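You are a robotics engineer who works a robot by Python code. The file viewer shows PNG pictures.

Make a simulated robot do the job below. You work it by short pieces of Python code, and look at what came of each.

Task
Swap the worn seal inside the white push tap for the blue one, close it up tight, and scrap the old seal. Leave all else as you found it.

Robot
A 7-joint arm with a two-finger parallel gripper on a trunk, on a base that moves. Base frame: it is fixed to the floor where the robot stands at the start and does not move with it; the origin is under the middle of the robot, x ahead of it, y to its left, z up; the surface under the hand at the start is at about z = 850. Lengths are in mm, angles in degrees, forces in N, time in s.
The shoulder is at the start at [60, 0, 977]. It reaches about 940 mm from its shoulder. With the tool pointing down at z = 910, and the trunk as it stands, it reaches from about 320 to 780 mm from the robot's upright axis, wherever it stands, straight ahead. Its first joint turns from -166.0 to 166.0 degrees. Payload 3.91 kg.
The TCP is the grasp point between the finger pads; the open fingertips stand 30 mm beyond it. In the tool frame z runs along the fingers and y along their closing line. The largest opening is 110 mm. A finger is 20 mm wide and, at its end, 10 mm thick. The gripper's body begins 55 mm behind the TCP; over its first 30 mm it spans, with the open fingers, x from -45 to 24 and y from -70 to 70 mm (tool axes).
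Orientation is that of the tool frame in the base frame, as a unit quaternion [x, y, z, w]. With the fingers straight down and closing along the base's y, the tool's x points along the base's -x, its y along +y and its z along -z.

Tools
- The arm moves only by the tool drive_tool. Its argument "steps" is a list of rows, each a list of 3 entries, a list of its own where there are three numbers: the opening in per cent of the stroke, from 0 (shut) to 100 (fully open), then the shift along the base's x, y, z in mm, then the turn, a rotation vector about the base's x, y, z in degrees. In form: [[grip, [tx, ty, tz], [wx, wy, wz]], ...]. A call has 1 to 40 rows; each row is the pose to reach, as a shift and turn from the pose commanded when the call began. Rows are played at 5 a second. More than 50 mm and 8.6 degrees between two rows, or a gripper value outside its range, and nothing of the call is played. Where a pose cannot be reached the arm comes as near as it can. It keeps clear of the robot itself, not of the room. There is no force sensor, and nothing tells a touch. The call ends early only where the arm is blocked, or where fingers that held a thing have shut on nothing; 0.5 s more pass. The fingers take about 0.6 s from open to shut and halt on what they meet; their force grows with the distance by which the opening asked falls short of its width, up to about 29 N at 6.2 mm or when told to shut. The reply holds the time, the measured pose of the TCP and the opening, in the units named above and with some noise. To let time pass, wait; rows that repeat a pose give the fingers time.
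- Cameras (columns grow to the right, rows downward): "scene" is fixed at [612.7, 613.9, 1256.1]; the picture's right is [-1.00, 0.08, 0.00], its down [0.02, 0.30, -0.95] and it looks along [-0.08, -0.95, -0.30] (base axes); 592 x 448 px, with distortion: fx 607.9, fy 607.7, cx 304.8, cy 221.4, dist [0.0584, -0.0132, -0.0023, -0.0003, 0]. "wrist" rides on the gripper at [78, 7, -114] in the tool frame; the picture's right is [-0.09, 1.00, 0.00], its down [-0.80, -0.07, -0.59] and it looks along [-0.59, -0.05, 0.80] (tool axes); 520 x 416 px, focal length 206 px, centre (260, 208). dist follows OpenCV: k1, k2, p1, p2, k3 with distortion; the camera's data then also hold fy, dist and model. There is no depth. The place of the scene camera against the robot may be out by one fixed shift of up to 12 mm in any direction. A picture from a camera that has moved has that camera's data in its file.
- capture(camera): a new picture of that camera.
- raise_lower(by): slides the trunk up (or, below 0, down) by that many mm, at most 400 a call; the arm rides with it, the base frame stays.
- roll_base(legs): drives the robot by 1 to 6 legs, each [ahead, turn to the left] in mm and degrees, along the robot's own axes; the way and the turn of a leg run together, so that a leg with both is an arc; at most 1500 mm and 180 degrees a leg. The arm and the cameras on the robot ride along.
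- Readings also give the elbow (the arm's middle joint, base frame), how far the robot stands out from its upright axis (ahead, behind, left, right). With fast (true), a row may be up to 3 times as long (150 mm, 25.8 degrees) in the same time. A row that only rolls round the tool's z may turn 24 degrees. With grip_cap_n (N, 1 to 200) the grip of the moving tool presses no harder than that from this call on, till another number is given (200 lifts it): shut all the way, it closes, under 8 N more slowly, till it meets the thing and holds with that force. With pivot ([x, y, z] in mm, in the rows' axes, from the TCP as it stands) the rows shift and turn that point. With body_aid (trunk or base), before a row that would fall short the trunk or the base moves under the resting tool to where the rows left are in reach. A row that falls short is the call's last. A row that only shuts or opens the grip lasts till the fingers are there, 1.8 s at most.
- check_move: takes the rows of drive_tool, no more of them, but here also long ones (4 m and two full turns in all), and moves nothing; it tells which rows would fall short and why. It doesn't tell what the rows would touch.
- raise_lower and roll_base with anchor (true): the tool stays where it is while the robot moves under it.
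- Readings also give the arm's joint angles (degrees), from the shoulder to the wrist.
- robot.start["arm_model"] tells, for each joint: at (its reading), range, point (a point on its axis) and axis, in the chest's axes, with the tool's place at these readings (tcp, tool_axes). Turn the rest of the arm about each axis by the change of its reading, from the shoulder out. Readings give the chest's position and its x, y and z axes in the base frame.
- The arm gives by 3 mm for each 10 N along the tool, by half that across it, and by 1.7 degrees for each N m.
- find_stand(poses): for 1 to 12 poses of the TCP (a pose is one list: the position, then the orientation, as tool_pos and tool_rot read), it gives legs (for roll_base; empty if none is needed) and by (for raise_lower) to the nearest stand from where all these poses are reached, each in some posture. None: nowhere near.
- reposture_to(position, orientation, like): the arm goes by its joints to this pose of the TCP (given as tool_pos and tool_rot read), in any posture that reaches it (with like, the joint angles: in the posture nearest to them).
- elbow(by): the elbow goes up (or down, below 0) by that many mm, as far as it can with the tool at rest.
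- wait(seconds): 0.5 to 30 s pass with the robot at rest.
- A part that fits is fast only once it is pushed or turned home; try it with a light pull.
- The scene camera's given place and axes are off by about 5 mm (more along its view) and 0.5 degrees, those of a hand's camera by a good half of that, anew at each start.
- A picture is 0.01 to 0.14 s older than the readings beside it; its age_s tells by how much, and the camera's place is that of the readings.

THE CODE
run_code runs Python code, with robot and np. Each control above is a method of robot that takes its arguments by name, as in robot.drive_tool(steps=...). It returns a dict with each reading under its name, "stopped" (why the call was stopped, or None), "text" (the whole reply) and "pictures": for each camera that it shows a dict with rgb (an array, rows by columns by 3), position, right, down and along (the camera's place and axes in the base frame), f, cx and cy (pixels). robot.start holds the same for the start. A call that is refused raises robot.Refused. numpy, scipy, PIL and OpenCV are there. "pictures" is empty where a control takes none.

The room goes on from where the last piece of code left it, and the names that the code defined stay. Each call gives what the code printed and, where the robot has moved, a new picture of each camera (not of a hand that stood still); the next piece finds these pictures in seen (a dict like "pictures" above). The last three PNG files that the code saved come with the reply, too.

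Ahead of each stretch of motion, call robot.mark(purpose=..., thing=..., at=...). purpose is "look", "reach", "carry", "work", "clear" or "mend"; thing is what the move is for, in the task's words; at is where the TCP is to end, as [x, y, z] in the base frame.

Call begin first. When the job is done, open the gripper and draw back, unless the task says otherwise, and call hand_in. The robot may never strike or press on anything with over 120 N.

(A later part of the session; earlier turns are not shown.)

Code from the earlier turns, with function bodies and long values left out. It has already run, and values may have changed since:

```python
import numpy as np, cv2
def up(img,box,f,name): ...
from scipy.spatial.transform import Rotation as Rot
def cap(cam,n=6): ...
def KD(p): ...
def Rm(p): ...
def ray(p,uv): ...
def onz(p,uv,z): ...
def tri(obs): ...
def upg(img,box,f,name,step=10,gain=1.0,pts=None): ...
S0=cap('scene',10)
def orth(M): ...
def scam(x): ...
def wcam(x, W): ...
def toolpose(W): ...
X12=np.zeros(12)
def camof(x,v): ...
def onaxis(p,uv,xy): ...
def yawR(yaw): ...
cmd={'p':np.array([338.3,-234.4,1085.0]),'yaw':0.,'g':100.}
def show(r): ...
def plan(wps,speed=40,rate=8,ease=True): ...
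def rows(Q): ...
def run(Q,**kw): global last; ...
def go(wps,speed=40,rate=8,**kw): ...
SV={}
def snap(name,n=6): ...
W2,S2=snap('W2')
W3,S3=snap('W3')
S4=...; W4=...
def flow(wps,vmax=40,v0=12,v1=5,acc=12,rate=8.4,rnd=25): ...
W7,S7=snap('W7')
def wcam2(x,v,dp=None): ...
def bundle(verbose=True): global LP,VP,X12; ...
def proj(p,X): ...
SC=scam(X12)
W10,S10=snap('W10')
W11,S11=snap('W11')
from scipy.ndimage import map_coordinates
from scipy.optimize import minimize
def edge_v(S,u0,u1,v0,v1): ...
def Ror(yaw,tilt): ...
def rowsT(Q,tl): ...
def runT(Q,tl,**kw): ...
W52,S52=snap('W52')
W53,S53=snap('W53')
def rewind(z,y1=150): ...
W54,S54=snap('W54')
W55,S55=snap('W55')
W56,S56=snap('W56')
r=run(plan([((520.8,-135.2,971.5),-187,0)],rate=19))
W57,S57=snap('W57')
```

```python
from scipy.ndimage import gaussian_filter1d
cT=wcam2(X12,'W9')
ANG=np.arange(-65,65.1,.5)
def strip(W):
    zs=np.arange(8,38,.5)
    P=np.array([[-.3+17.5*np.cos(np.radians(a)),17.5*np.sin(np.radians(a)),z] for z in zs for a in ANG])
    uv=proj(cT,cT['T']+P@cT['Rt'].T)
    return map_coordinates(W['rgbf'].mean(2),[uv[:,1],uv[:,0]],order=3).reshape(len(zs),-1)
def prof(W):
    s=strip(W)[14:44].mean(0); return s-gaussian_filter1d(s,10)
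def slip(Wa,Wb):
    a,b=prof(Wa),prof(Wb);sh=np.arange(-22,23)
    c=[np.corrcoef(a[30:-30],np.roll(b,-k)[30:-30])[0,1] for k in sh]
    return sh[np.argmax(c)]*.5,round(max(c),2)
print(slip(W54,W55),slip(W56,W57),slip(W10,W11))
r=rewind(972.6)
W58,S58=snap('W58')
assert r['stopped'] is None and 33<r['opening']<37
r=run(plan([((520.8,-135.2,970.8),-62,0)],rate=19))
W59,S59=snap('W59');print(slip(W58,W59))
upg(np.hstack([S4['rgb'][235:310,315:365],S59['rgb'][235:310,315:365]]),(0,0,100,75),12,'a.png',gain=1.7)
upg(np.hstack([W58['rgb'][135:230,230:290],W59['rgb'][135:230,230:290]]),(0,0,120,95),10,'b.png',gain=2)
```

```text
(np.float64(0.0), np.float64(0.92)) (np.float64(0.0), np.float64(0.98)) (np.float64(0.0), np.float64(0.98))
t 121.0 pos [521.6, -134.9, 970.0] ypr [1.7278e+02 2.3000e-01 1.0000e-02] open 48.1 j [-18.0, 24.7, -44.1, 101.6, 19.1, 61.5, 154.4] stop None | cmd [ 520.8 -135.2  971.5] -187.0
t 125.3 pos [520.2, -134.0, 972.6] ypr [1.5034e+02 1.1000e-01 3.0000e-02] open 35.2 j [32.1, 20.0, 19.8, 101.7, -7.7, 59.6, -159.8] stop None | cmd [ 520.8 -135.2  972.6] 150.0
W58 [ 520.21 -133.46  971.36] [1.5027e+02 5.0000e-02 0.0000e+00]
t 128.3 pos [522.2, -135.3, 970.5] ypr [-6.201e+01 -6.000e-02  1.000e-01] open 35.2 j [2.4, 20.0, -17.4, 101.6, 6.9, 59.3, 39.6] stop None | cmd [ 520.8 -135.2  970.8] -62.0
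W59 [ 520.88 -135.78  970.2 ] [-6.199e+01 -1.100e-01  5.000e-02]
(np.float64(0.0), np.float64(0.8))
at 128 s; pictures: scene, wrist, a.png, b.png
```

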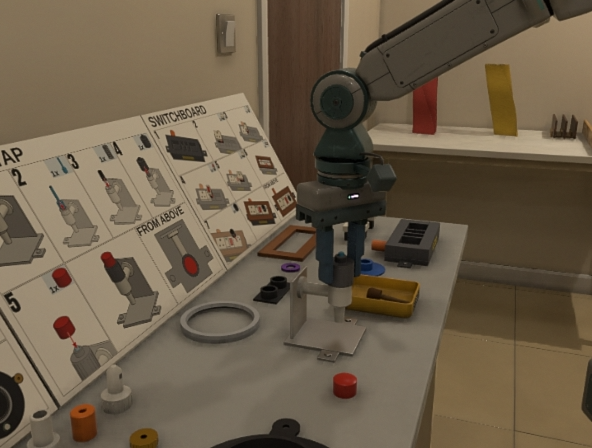

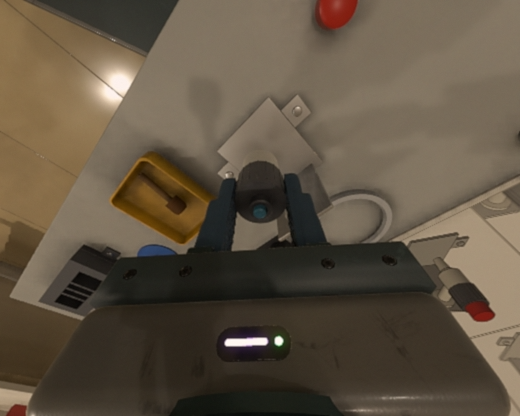

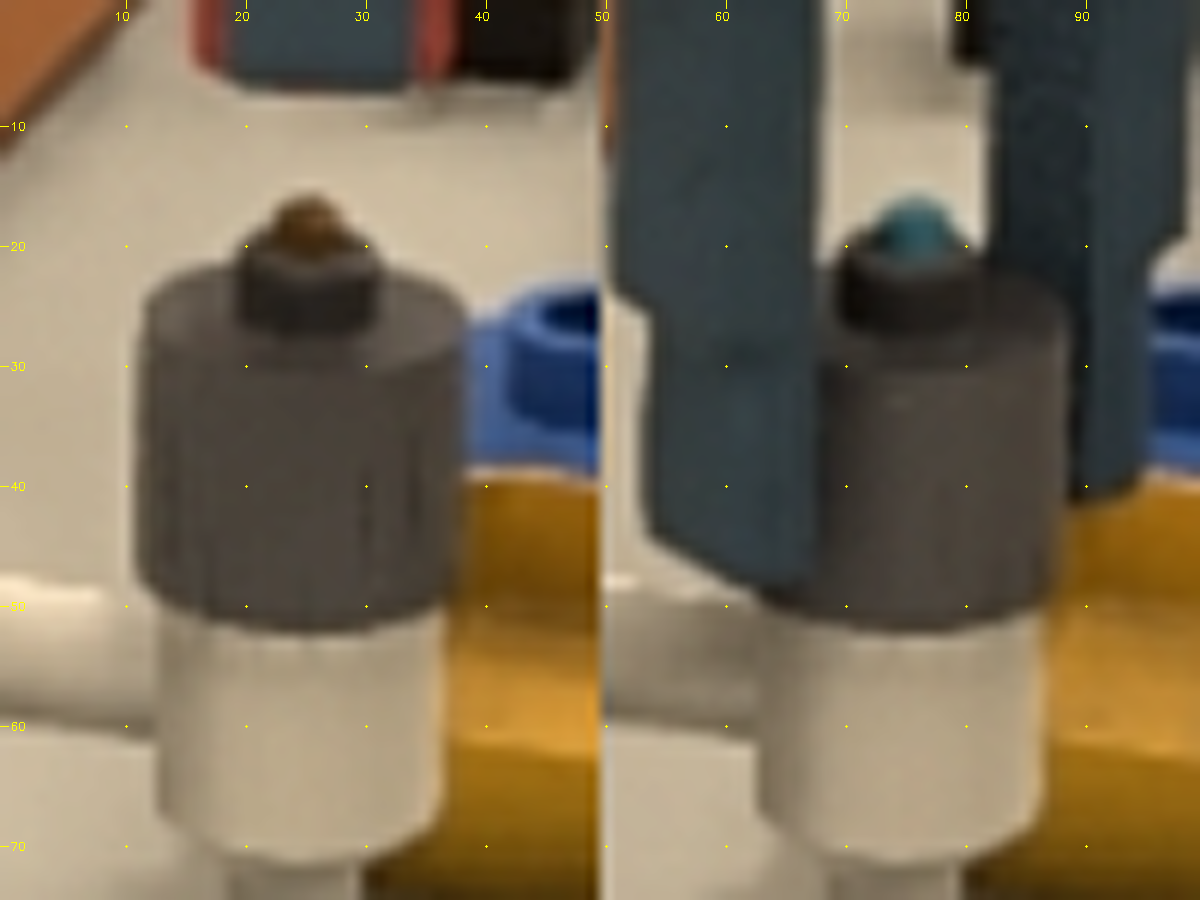

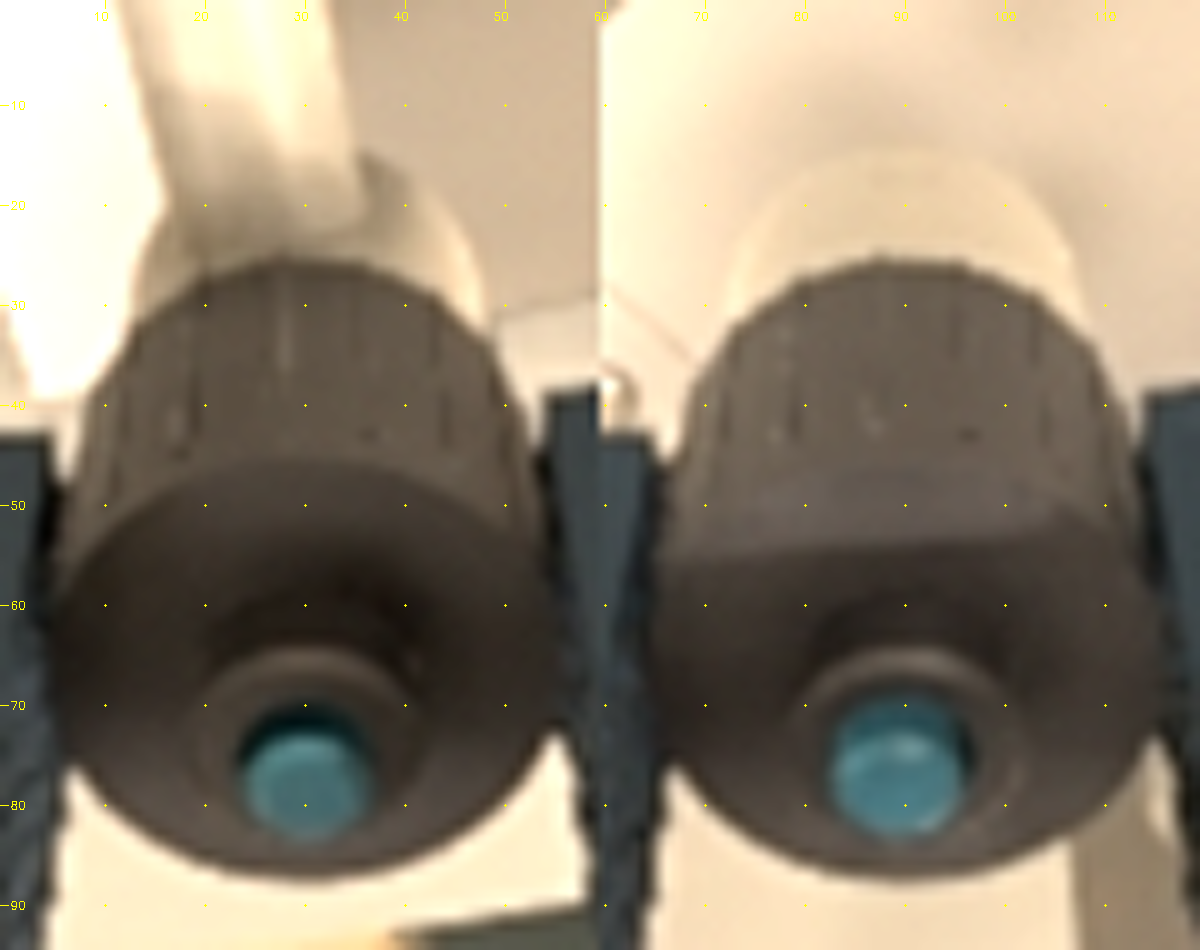

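```python
prev=W59;TW=[]
for i in range(7):
    r=run(plan([((520.8,-135.2,cmd['p'][2]-.1),cmd['yaw']-15,0)],rate=7.6,ease=False))
    Wk,Sk=snap('T%d'%i);TW.append(Wk)
    yaw=(Rot.from_quat(r['tool_rot'])*Rot.from_quat([0,1,0,0]).inv()).as_euler('zyx',degrees=True)[0]
    s=slip(prev,Wk);print('lag',round(yaw-cmd['yaw'],2),'slip',s)
    if r['stopped'] or abs(s[0])>1.2 or s[1]<.6 or yaw-cmd['yaw']>1.0: break
    prev=Wk
upg(np.hstack([S4['rgb'][235:310,315:365],Sk['rgb'][235:310,315:365]]),(0,0,100,75),12,'a.png',gain=1.7)
upg(np.hstack([prev['rgb'][135:230,230:290],Wk['rgb'][135:230,230:290]]),(0,0,120,95),10,'b.png',gain=2)
```

```text
t 129.0 pos [521.9, -135.4, 970.4] ypr [-7.693e+01 -7.000e-02  9.000e-02] open 35.2 j [0.2, 20.2, -20.2, 101.7, 8.0, 59.4, 53.6] stop None | cmd [ 520.8 -135.2  970.7] -77.0
T0 [ 521.03 -135.44  969.97] [-7.688e+01 -1.000e-01 -4.000e-02]
lag 0.07 slip (np.float64(0.0), np.float64(0.95))
t 129.7 pos [521.7, -135.1, 970.4] ypr [-9.146e+01 -8.000e-02 -8.000e-02] open 35.3 j [-2.0, 20.5, -22.9, 101.8, 9.0, 59.4, 67.3] stop None | cmd [ 520.8 -135.2  970.6] -92.0
T1 [ 520.37 -136.13  970.22] [-9.149e+01 -5.000e-02 -1.700e-01]
lag 0.54 slip (np.float64(-0.5), np.float64(0.94))
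t 130.4 pos [522.1, -135.8, 970.9] ypr [-1.061e+02 -5.000e-02 -2.500e-01] open 34.8 j [-4.1, 20.9, -25.6, 101.6, 10.2, 59.7, 80.9] stop None | cmd [ 520.8 -135.2  970.5] -107.0
T2 [ 520.28 -134.    970.16] [-1.0606e+02  3.0000e-02 -1.1000e-01]
lag 0.9 slip (np.float64(-10.0), np.float64(0.79))
at 130 s; pictures: scene, wrist, a.png, b.png
```

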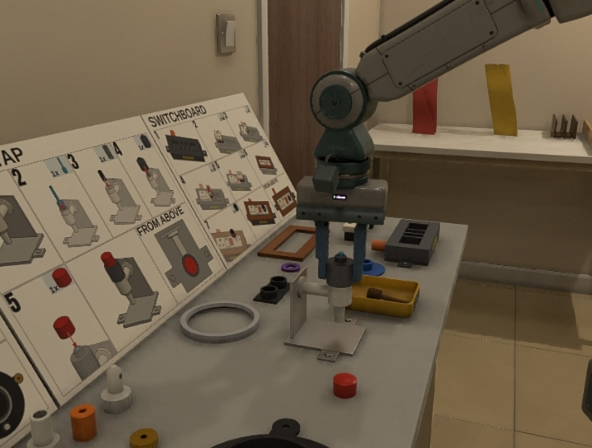

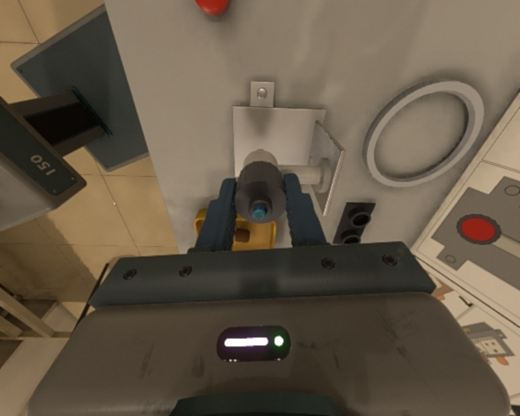

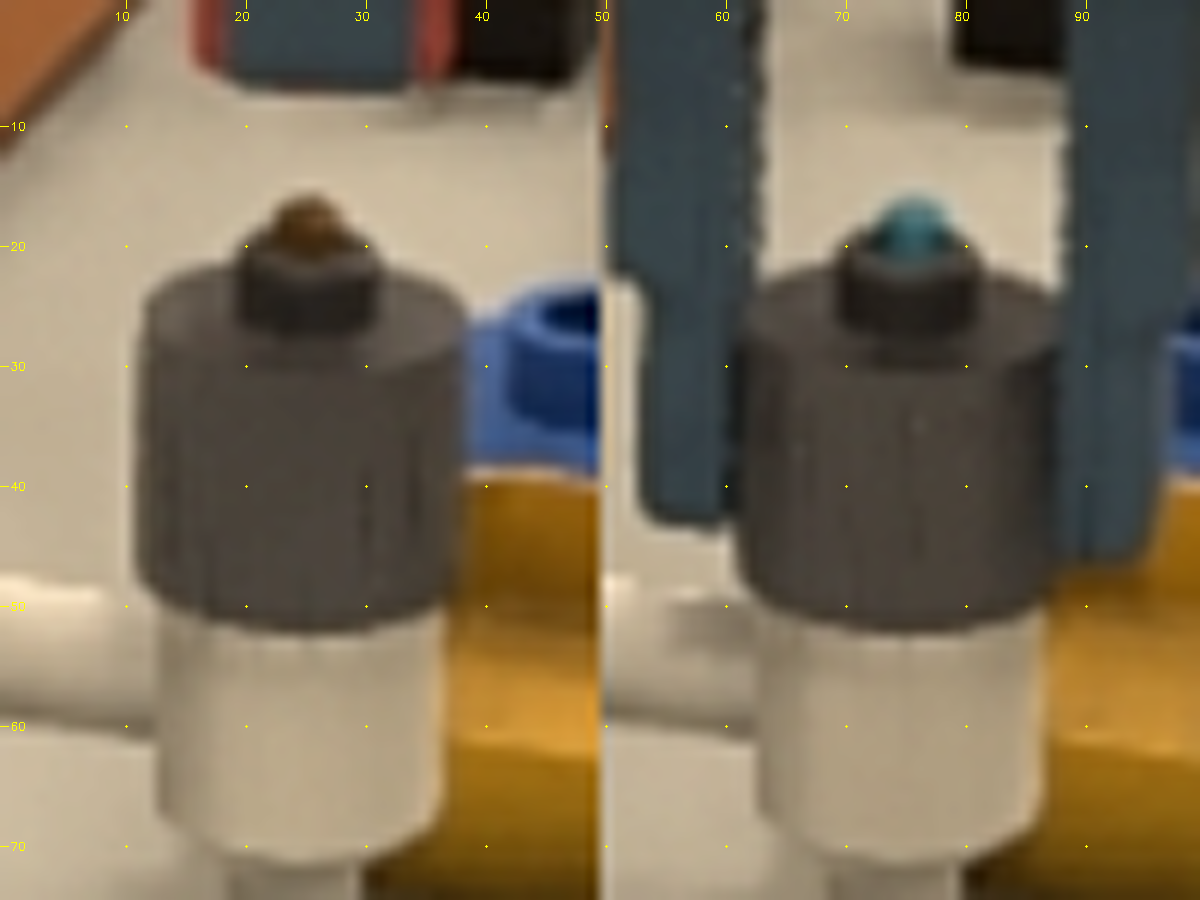

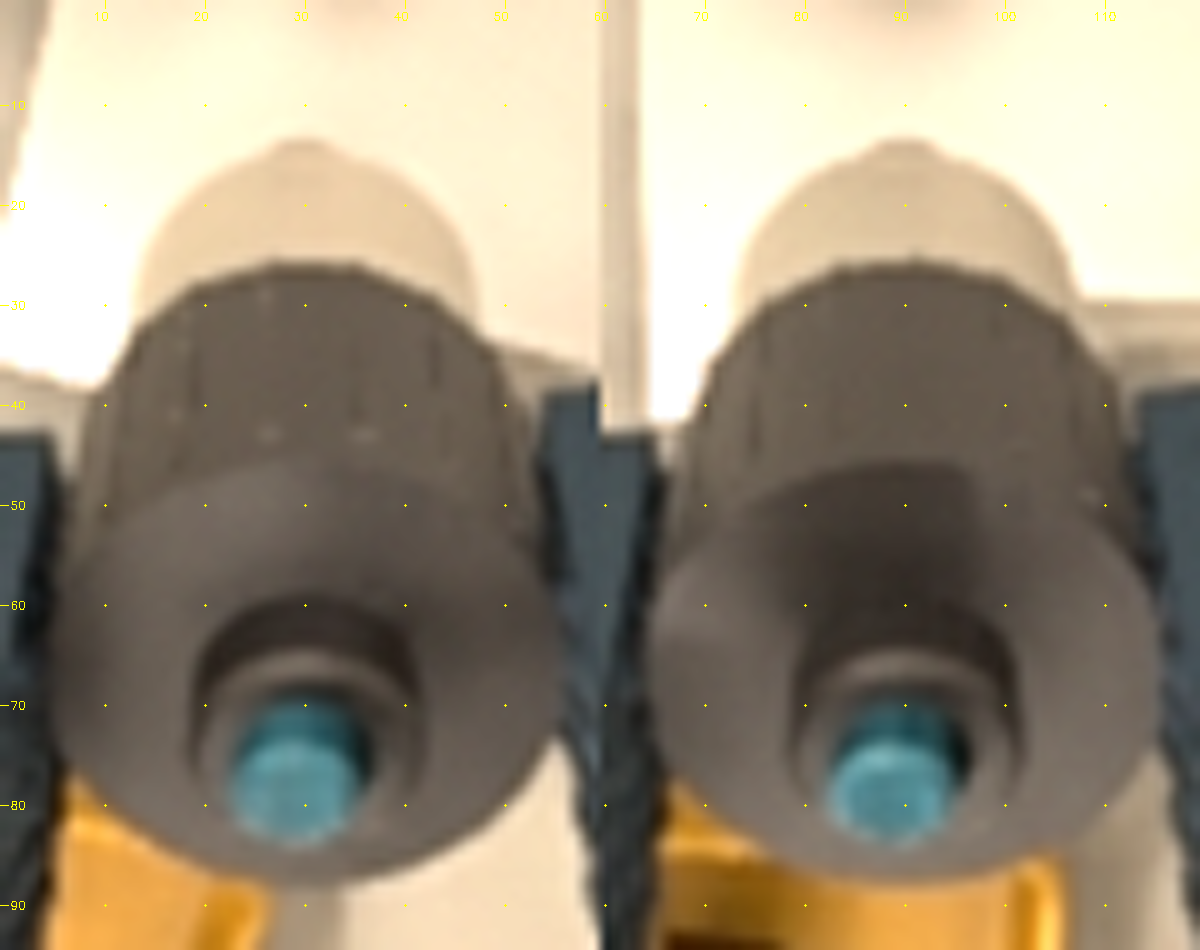

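```python
r=run(plan([(None,-116,0)],rate=4.6,ease=False))
W60,S60=snap('W60');print(slip(Wk,W60),slip(prev,W60))
upg(np.hstack([Sk['rgb'][235:310,315:365],S60['rgb'][235:310,315:365]]),(0,0,100,75),12,'a.png',gain=2.5)
upg(np.hstack([Wk['rgb'][135:230,230:290],W60['rgb'][135:230,230:290]]),(0,0,120,95),10,'b.png',gain=2)
print([edge_v(S,336,344,283,291).round(2) for S in (S0,S4,S59,SV['T0'],SV['T1'],Sk,S60)])
```

```text
t 131.1 pos [522.0, -135.7, 970.8] ypr [-1.1475e+02  3.0000e-02 -1.6000e-01] open 34.8 j [-5.4, 21.2, -27.3, 101.6, 10.8, 59.8, 88.9] stop None | cmd [ 520.8 -135.2  970.5] -116.0
W60 [ 520.42 -135.97  970.57] [-1.1469e+02  8.0000e-02 -3.4000e-01]
(np.float64(-3.0), np.float64(0.83)) (np.float64(8.0), np.float64(0.9))
[np.float64(287.46), np.float64(287.44), np.float64(287.38), np.float64(287.48), np.float64(287.48), np.float64(287.46), np.float64(287.47)]
at 131 s; pictures: scene, wrist, a.png, b.png
```

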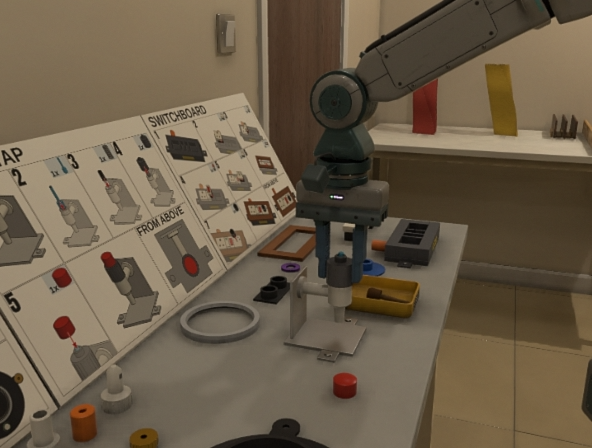

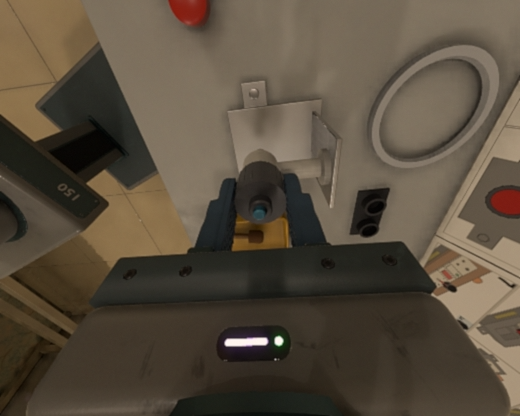

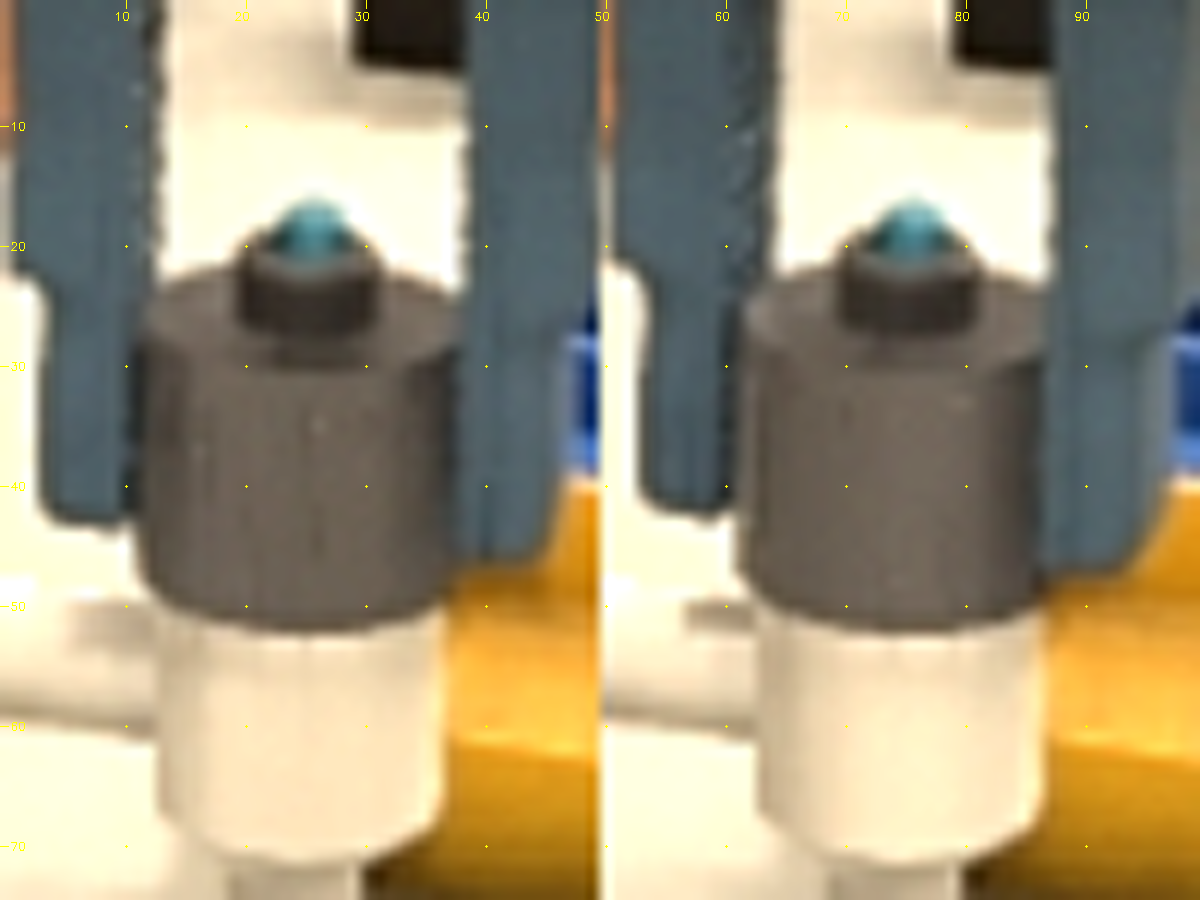

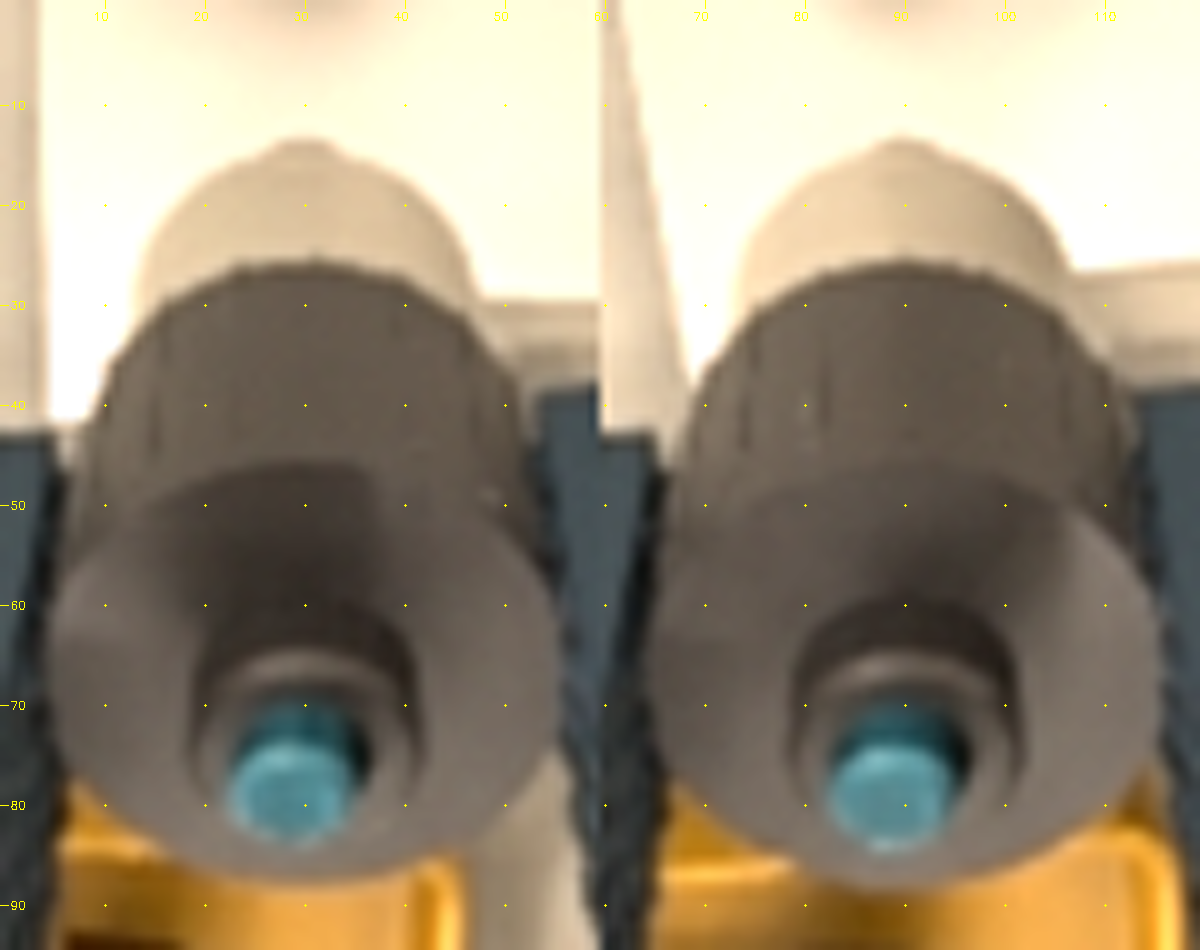

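```python
robot.mark(purpose="clear",thing="grey screw cap of the push tap",at=[521,-135,970.5])
r=go([(None,None,46)])
robot.mark(purpose="reach",thing="red button of the push tap",at=[531,-9,884])
r=run(flow([((520.8,-135.2,1032),-110,46),((528,-50,1022),-102,42),((531,-9,955),-97,42),((531,-9,885),-97,42)],v0=10,v1=1,rnd=25))
W61,S61=snap('W61')
upg(np.hstack([S7['rgb'][345:410,310:380],S61['rgb'][345:410,310:380]]),(0,0,140,65),9,'a.png',gain=1.7)
upg(np.hstack([W7['rgb'][155:225,225:295],W61['rgb'][155:225,225:295]]),(0,0,140,70),9,'b.png',gain=1.5)
def redc(P,box):
    x0,y0,x1,y1=box;a=P['rgbf'][y0:y1,x0:x1];m=np.clip(((a[...,0]+3)/(a[...,1]+6)-1.4)/.8,0,1)
    yy,xx=np.mgrid[y0:y1,x0:x1];return np.round([(m*xx).sum()/m.sum(),(m*yy).sum()/m.sum(),m.sum()],2)
for W in (W2,W3,W4,W7,W61): print(redc(W,(235,160,285,215)))
```

```text
t 131.6 pos [521.4, -135.3, 969.6] ypr [-1.1615e+02  4.0000e-02 -1.6000e-01] open 50.8 j [-5.7, 21.3, -27.6, 101.7, 11.0, 59.7, 90.2] stop None | cmd [ 520.8 -135.2  970.5] -116.0
t 134.5 pos [530.9, -8.3, 885.2] ypr [-9.738e+01 -8.000e-02 -9.000e-02] open 47.7 j [-15.6, 26.0, -20.7, 109.4, 12.1, 46.6, 85.8] stop None | cmd [531.  -9. 885.] -97.0
W61 [529.11  -7.72 884.01] [-97.21  -0.14  -0.11]
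[ 259.94  188.8  1291.12]
[ 259.4   188.6  1266.37]
[ 259.43  188.69 1236.73]
[ 260.34  189.71 1174.19]
[ 260.2   188.92 1156.62]
at 134 s; pictures: scene, wrist, a.png, b.png
```

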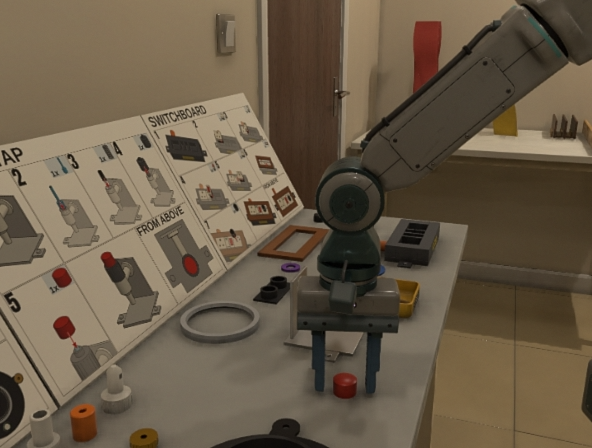

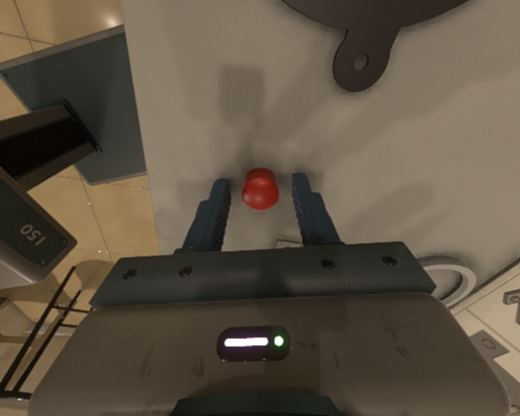

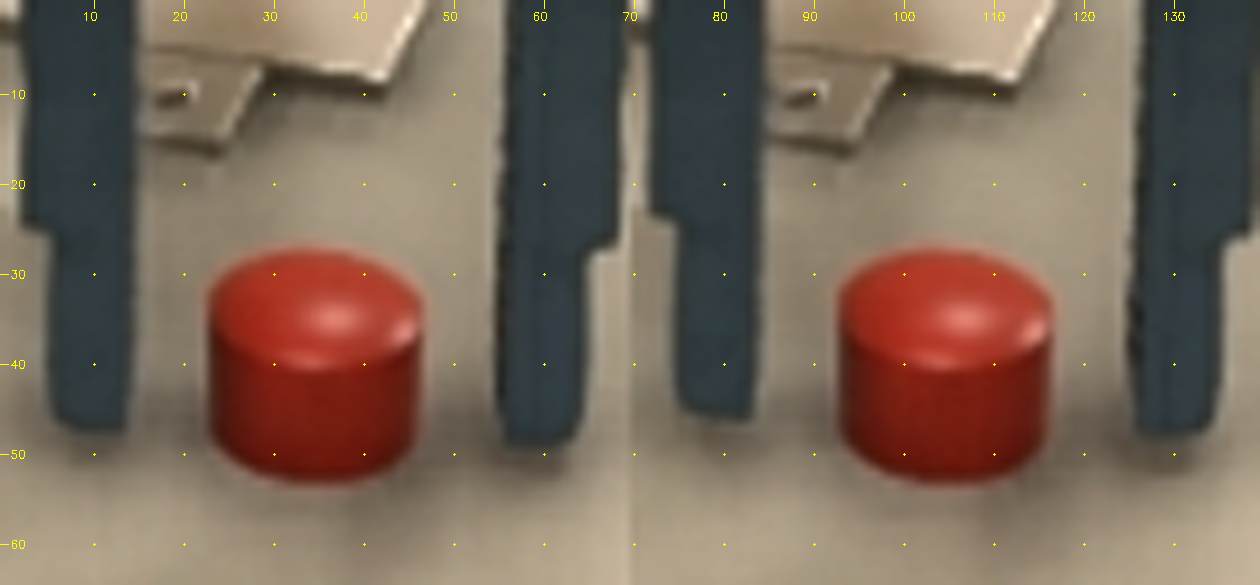

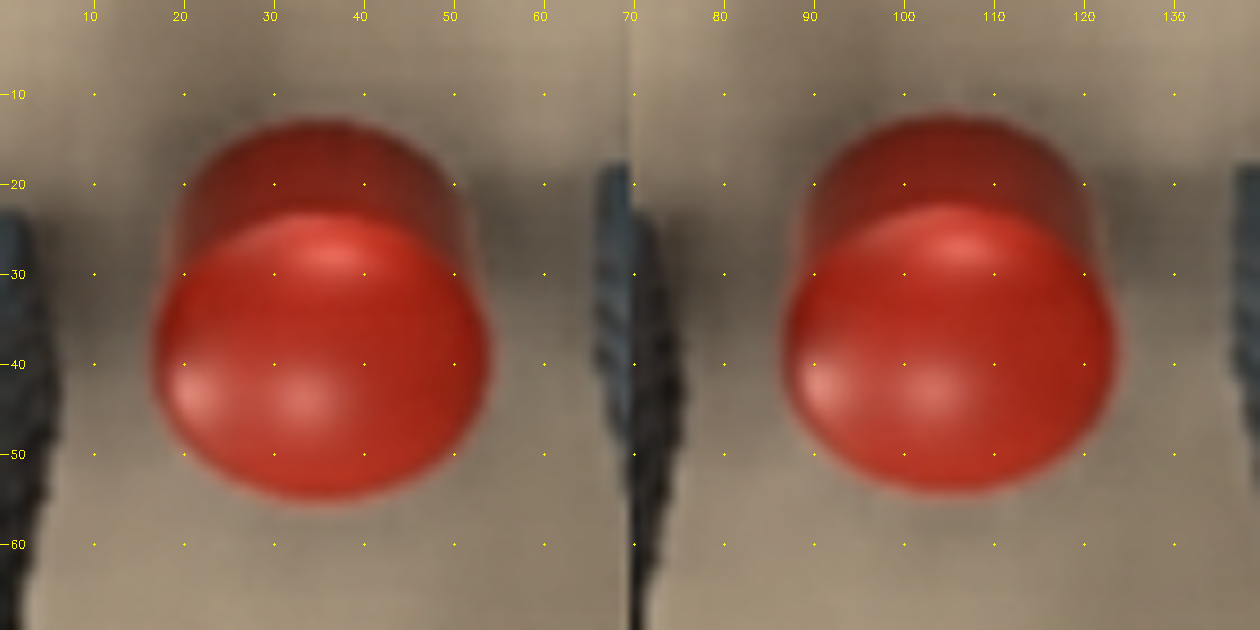

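```python
r=go([(None,None,0)])
W62,S62=snap('W62')
assert 24<r['opening']<29
robot.mark(purpose="carry",thing="red button of the push tap",at=[520.8,-135.2,999])
r=run(flow([((531,-9,970),-72,0),((528,-50,1038),-42,0),((520.8,-134.8,1038),-12,0),((520.8,-134.8,1015),-7,0)],v0=8,v1=1,rnd=25))
W63,S63=snap('W63')
upg(np.hstack([S4['rgb'][220:295,315:365],S63['rgb'][220:295,315:365]]),(0,0,100,75),12,'a.png',gain=1.7,pts=proj(SC,[[520.7+13.7*np.cos(a),-135.6+13.7*np.sin(a),981] for a in np.linspace(0,6.28,25)])+[50-315,-220])
upg(np.hstack([W3['rgb'][125:220,230:290],W63['rgb'][125:220,230:290]]),(0,0,120,95),10,'b.png',gain=1.5)
```

```text
t 135.5 pos [531.1, -8.8, 884.9] ypr [-96.81  -0.24  -0.1 ] open 26.4 j [-15.5, 26.0, -20.6, 109.4, 12.0, 46.5, 85.4] stop None | cmd [531.  -9. 885.] -97.0
W62 [530.46 -10.07 883.71] [-9.686e+01 -8.000e-02 -2.400e-01]
t 138.7 pos [520.8, -134.6, 1013.8] ypr [-7.11 -0.12  0.11] open 26.4 j [6.7, 16.9, -12.0, 97.8, 3.9, 65.6, -12.6] stop None | cmd [ 520.8 -134.8 1015. ] -7.0
W63 [ 518.54 -135.38 1013.29] [-7.14 -0.16  0.09]
at 139 s; pictures: scene, wrist, a.png, b.png
```

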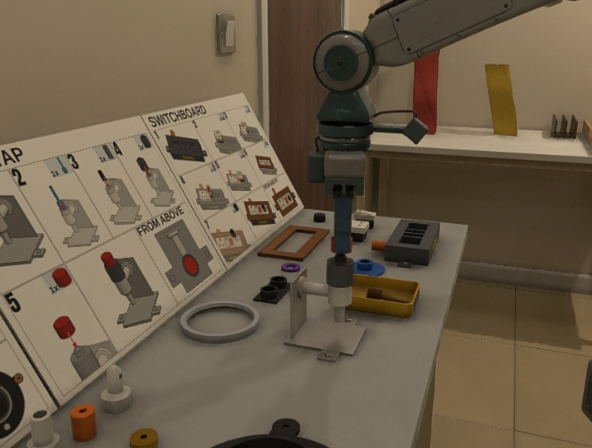

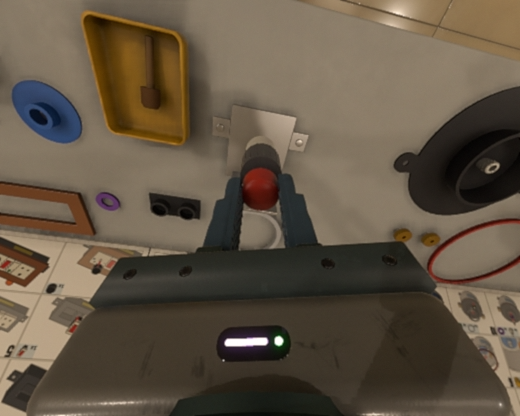

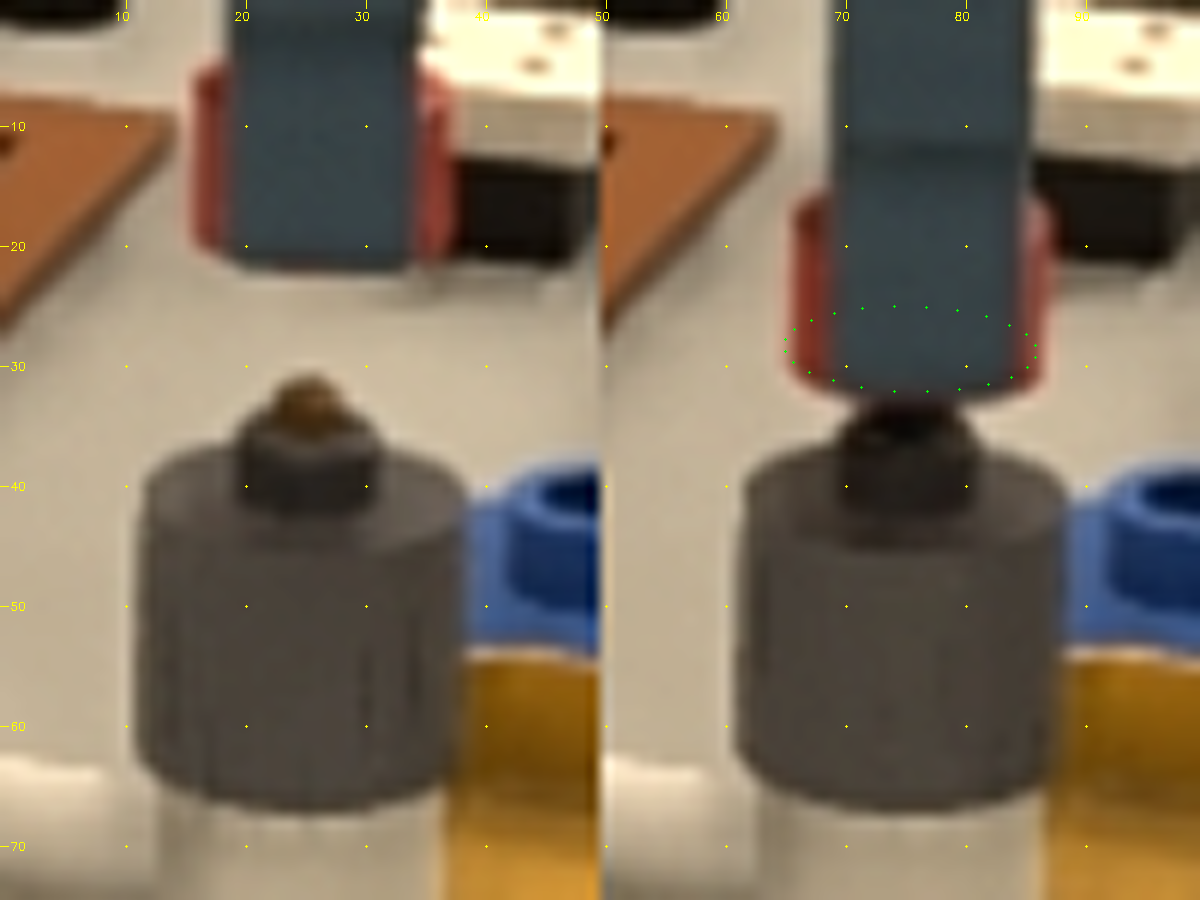

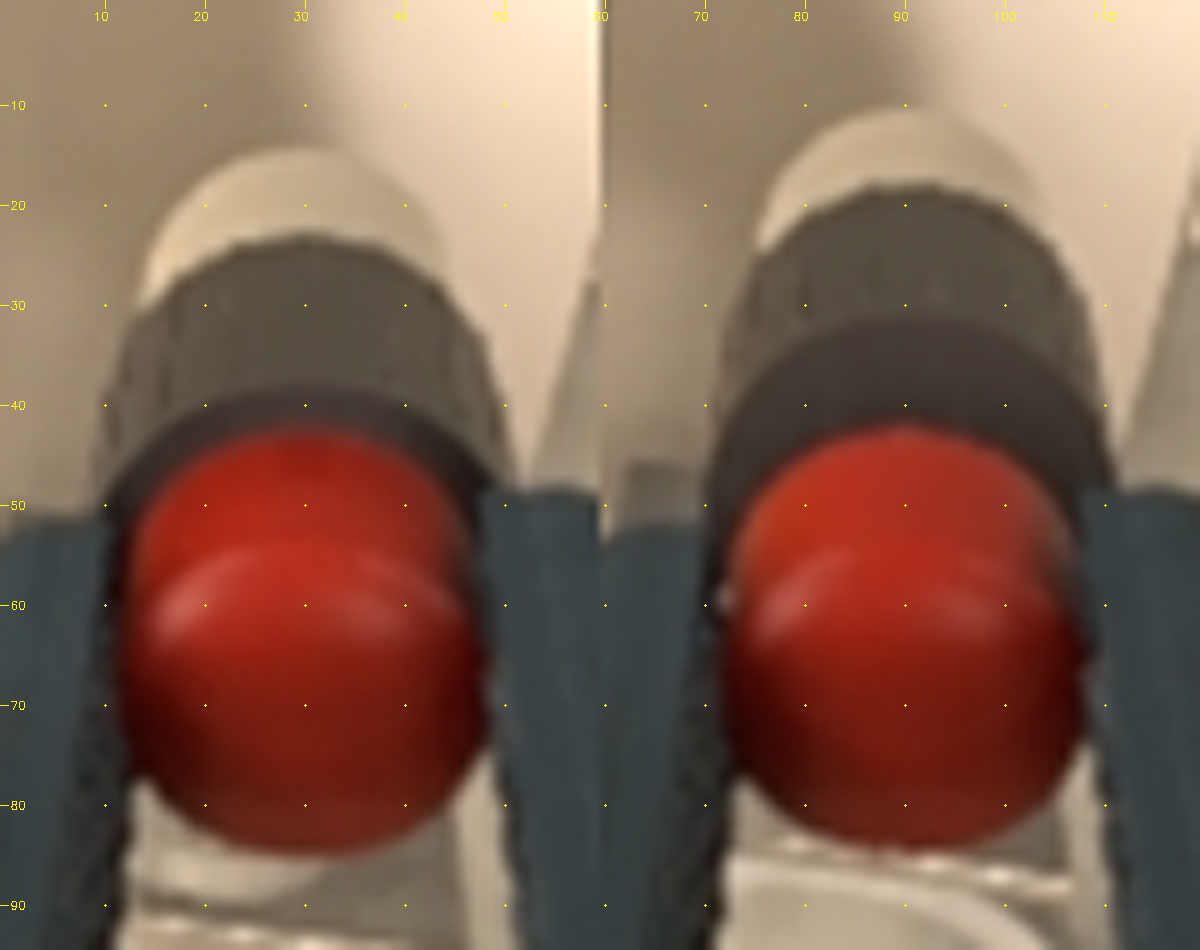

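```python
robot.mark(purpose="work",thing="red button of the push tap",at=[521.6,-134.5,998])
r=run(flow([((521.7,-134.4,1012),None,0),((521.7,-134.4,993),None,0)],vmax=4,v0=2,acc=3,v1=1,rnd=1))
W64,S64=snap('W64')
upg(np.hstack([S3['rgb'][220:295,315:365],S64['rgb'][220:295,315:365]]),(0,0,100,75),12,'a.png',gain=1.7)
upg(np.hstack([W3['rgb'][125:220,230:290],W64['rgb'][125:220,230:290]]),(0,0,120,95),10,'b.png',gain=1.5)
for W in (W3,W63,W64): print(redc(W,(235,160,285,215)))
for S in (S3,S64): print(redc(S,(325,235,355,270)))
```

```text
t 140.3 pos [521.1, -134.4, 999.2] ypr [-7.22 -0.12  0.11] open 26.4 j [6.7, 18.0, -11.8, 99.0, 4.2, 63.3, -12.6] stop None | cmd [ 521.7 -134.4  993. ] -7.0
W64 [ 519.95 -134.13  998.91] [-7.31 -0.25  0.09]
[ 259.4   188.6  1266.37]
[ 259.54  188.54 1219.86]
[ 259.52  188.4  1242.12]
[339.22 255.36  29.72]
[334.59 255.6   29.88]
at 140 s; pictures: scene, wrist, a.png, b.png
```

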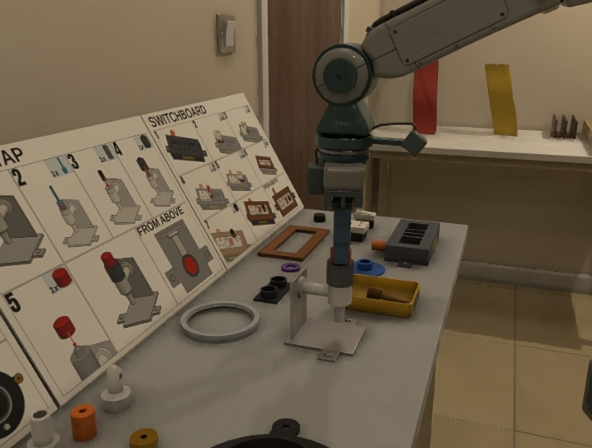

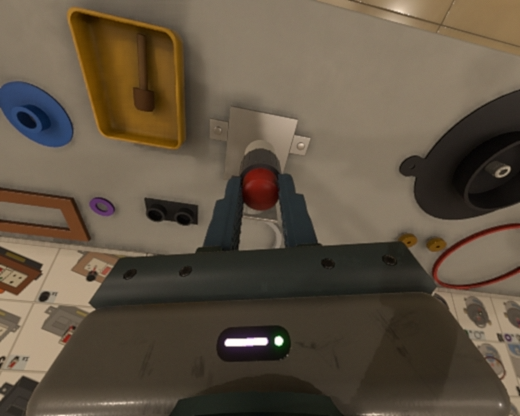

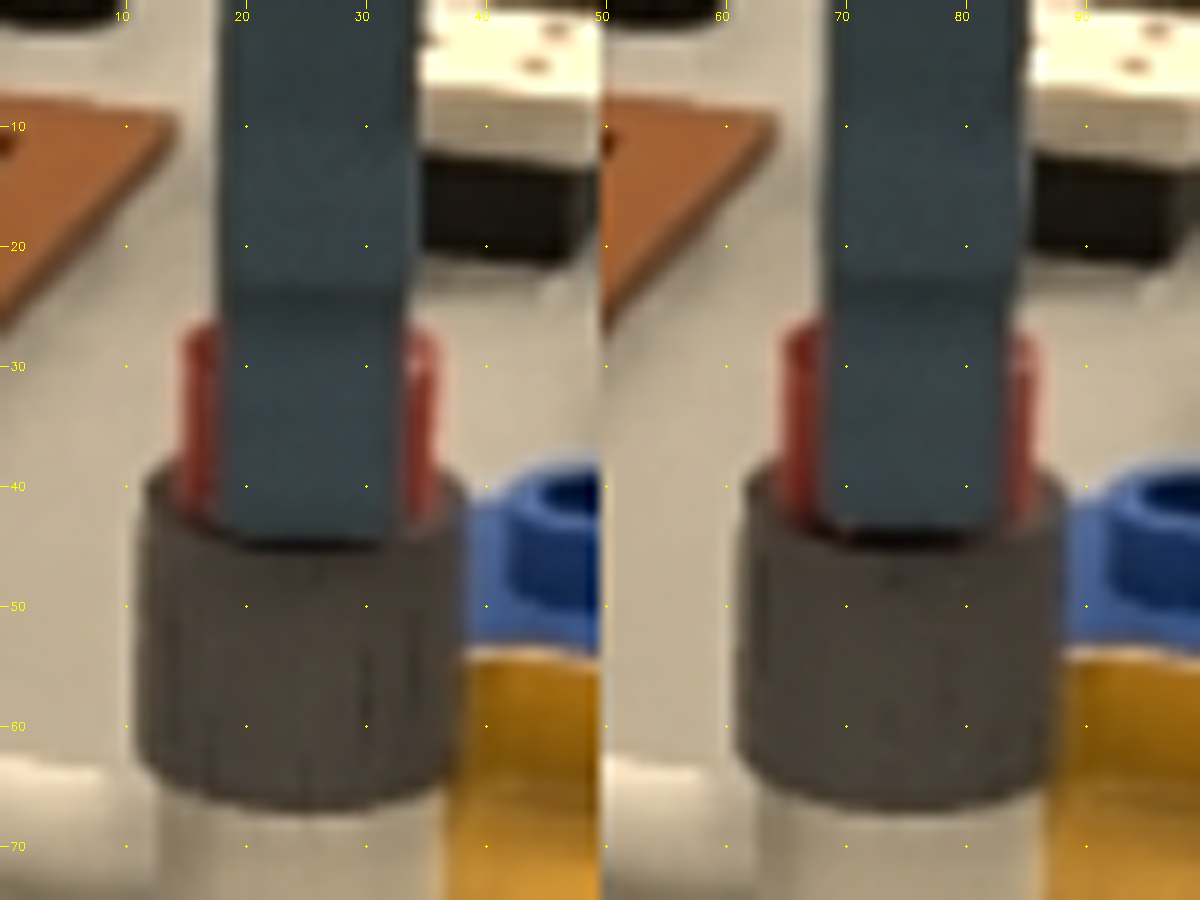

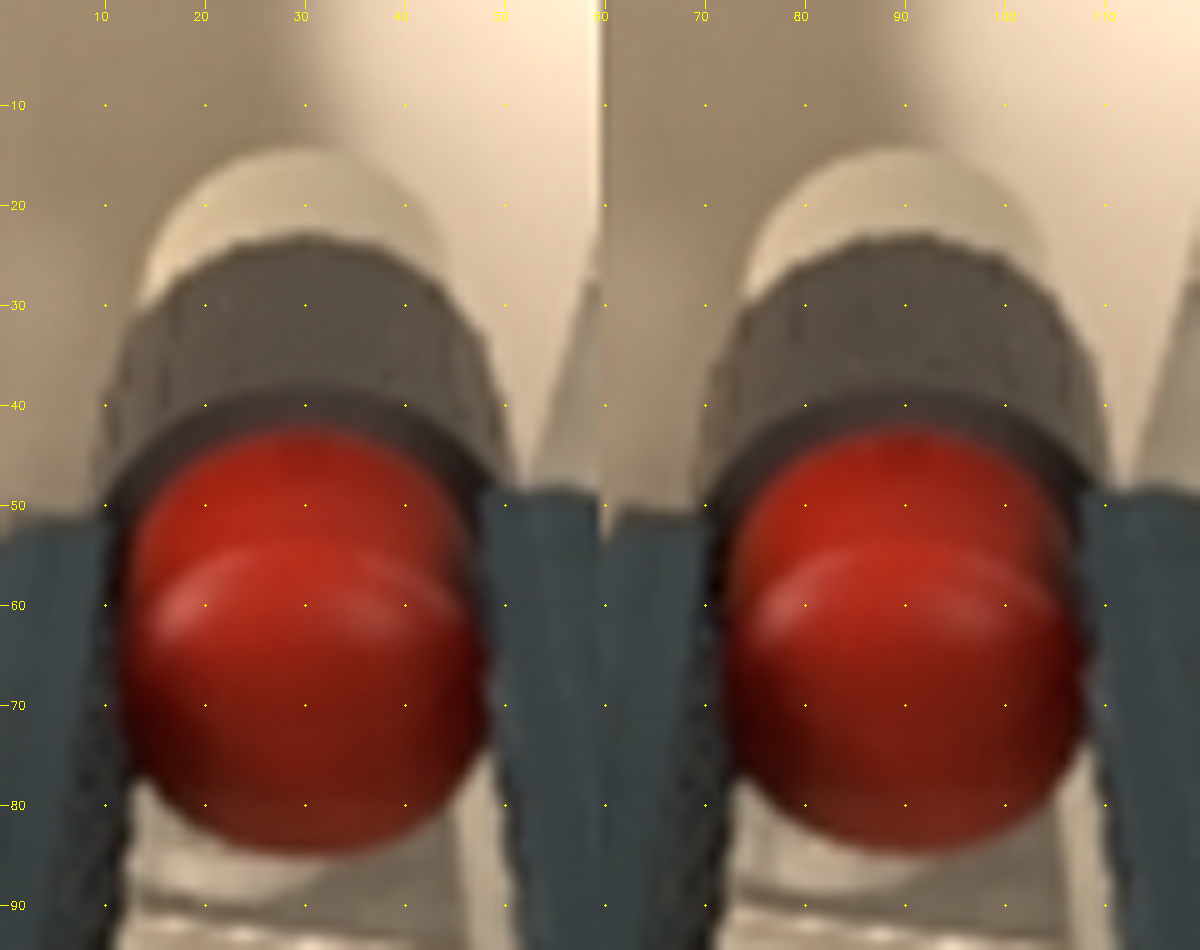

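```python
r=run(np.array([[521.6,-134.5,997.5,-7,0],[521.6,-134.5,1000.3,-7,0],[521.6,-134.5,1001.5,-7,0]]))
W65,S65=snap('W65')
def shift(A,B,box):
    x0,y0,x1,y1=box;yy,xx=np.mgrid[y0:y1,x0:x1].astype(float);a=A['rgbf'].mean(2)[y0:y1,x0:x1].ravel();g=B['rgbf'].mean(2)[y0-8:y1+8,x0-8:x1+8]
    f=lambda d:-np.corrcoef(a,map_coordinates(g,[yy-y0+8+d[1],xx-x0+8+d[0]],order=3).ravel())[0,1]
    return minimize(f,[0,0],method='Nelder-Mead',options={'initial_simplex':[[0,0],[.5,0],[0,.5]]}).x.round(2)
print('hand shift px',shift(S64,S65,(305,150,370,215)),'button',shift(S64,S65,(326,242,334,254)))
upg(np.hstack([S64['rgb'][220:295,315:365],S65['rgb'][220:295,315:365]]),(0,0,100,75),12,'a.png',gain=1.7)
upg(np.hstack([W64['rgb'][125:220,230:290],W65['rgb'][125:220,230:290]]),(0,0,120,95),10,'b.png',gain=1.5)
```

```text
t 141.1 pos [521.1, -134.4, 999.2] ypr [-7.34 -0.11 -0.01] open 26.4 j [6.7, 17.7, -11.8, 99.1, 4.1, 63.5, -12.5] stop None | cmd [ 521.6 -134.5 1001.5] -7.0
W65 [ 520.02 -134.03  998.97] [-7.33 -0.14  0.04]
hand shift px [-0.09  0.02] button [-0.   -0.03]
at 141 s; pictures: scene, wrist, a.png, b.png
```

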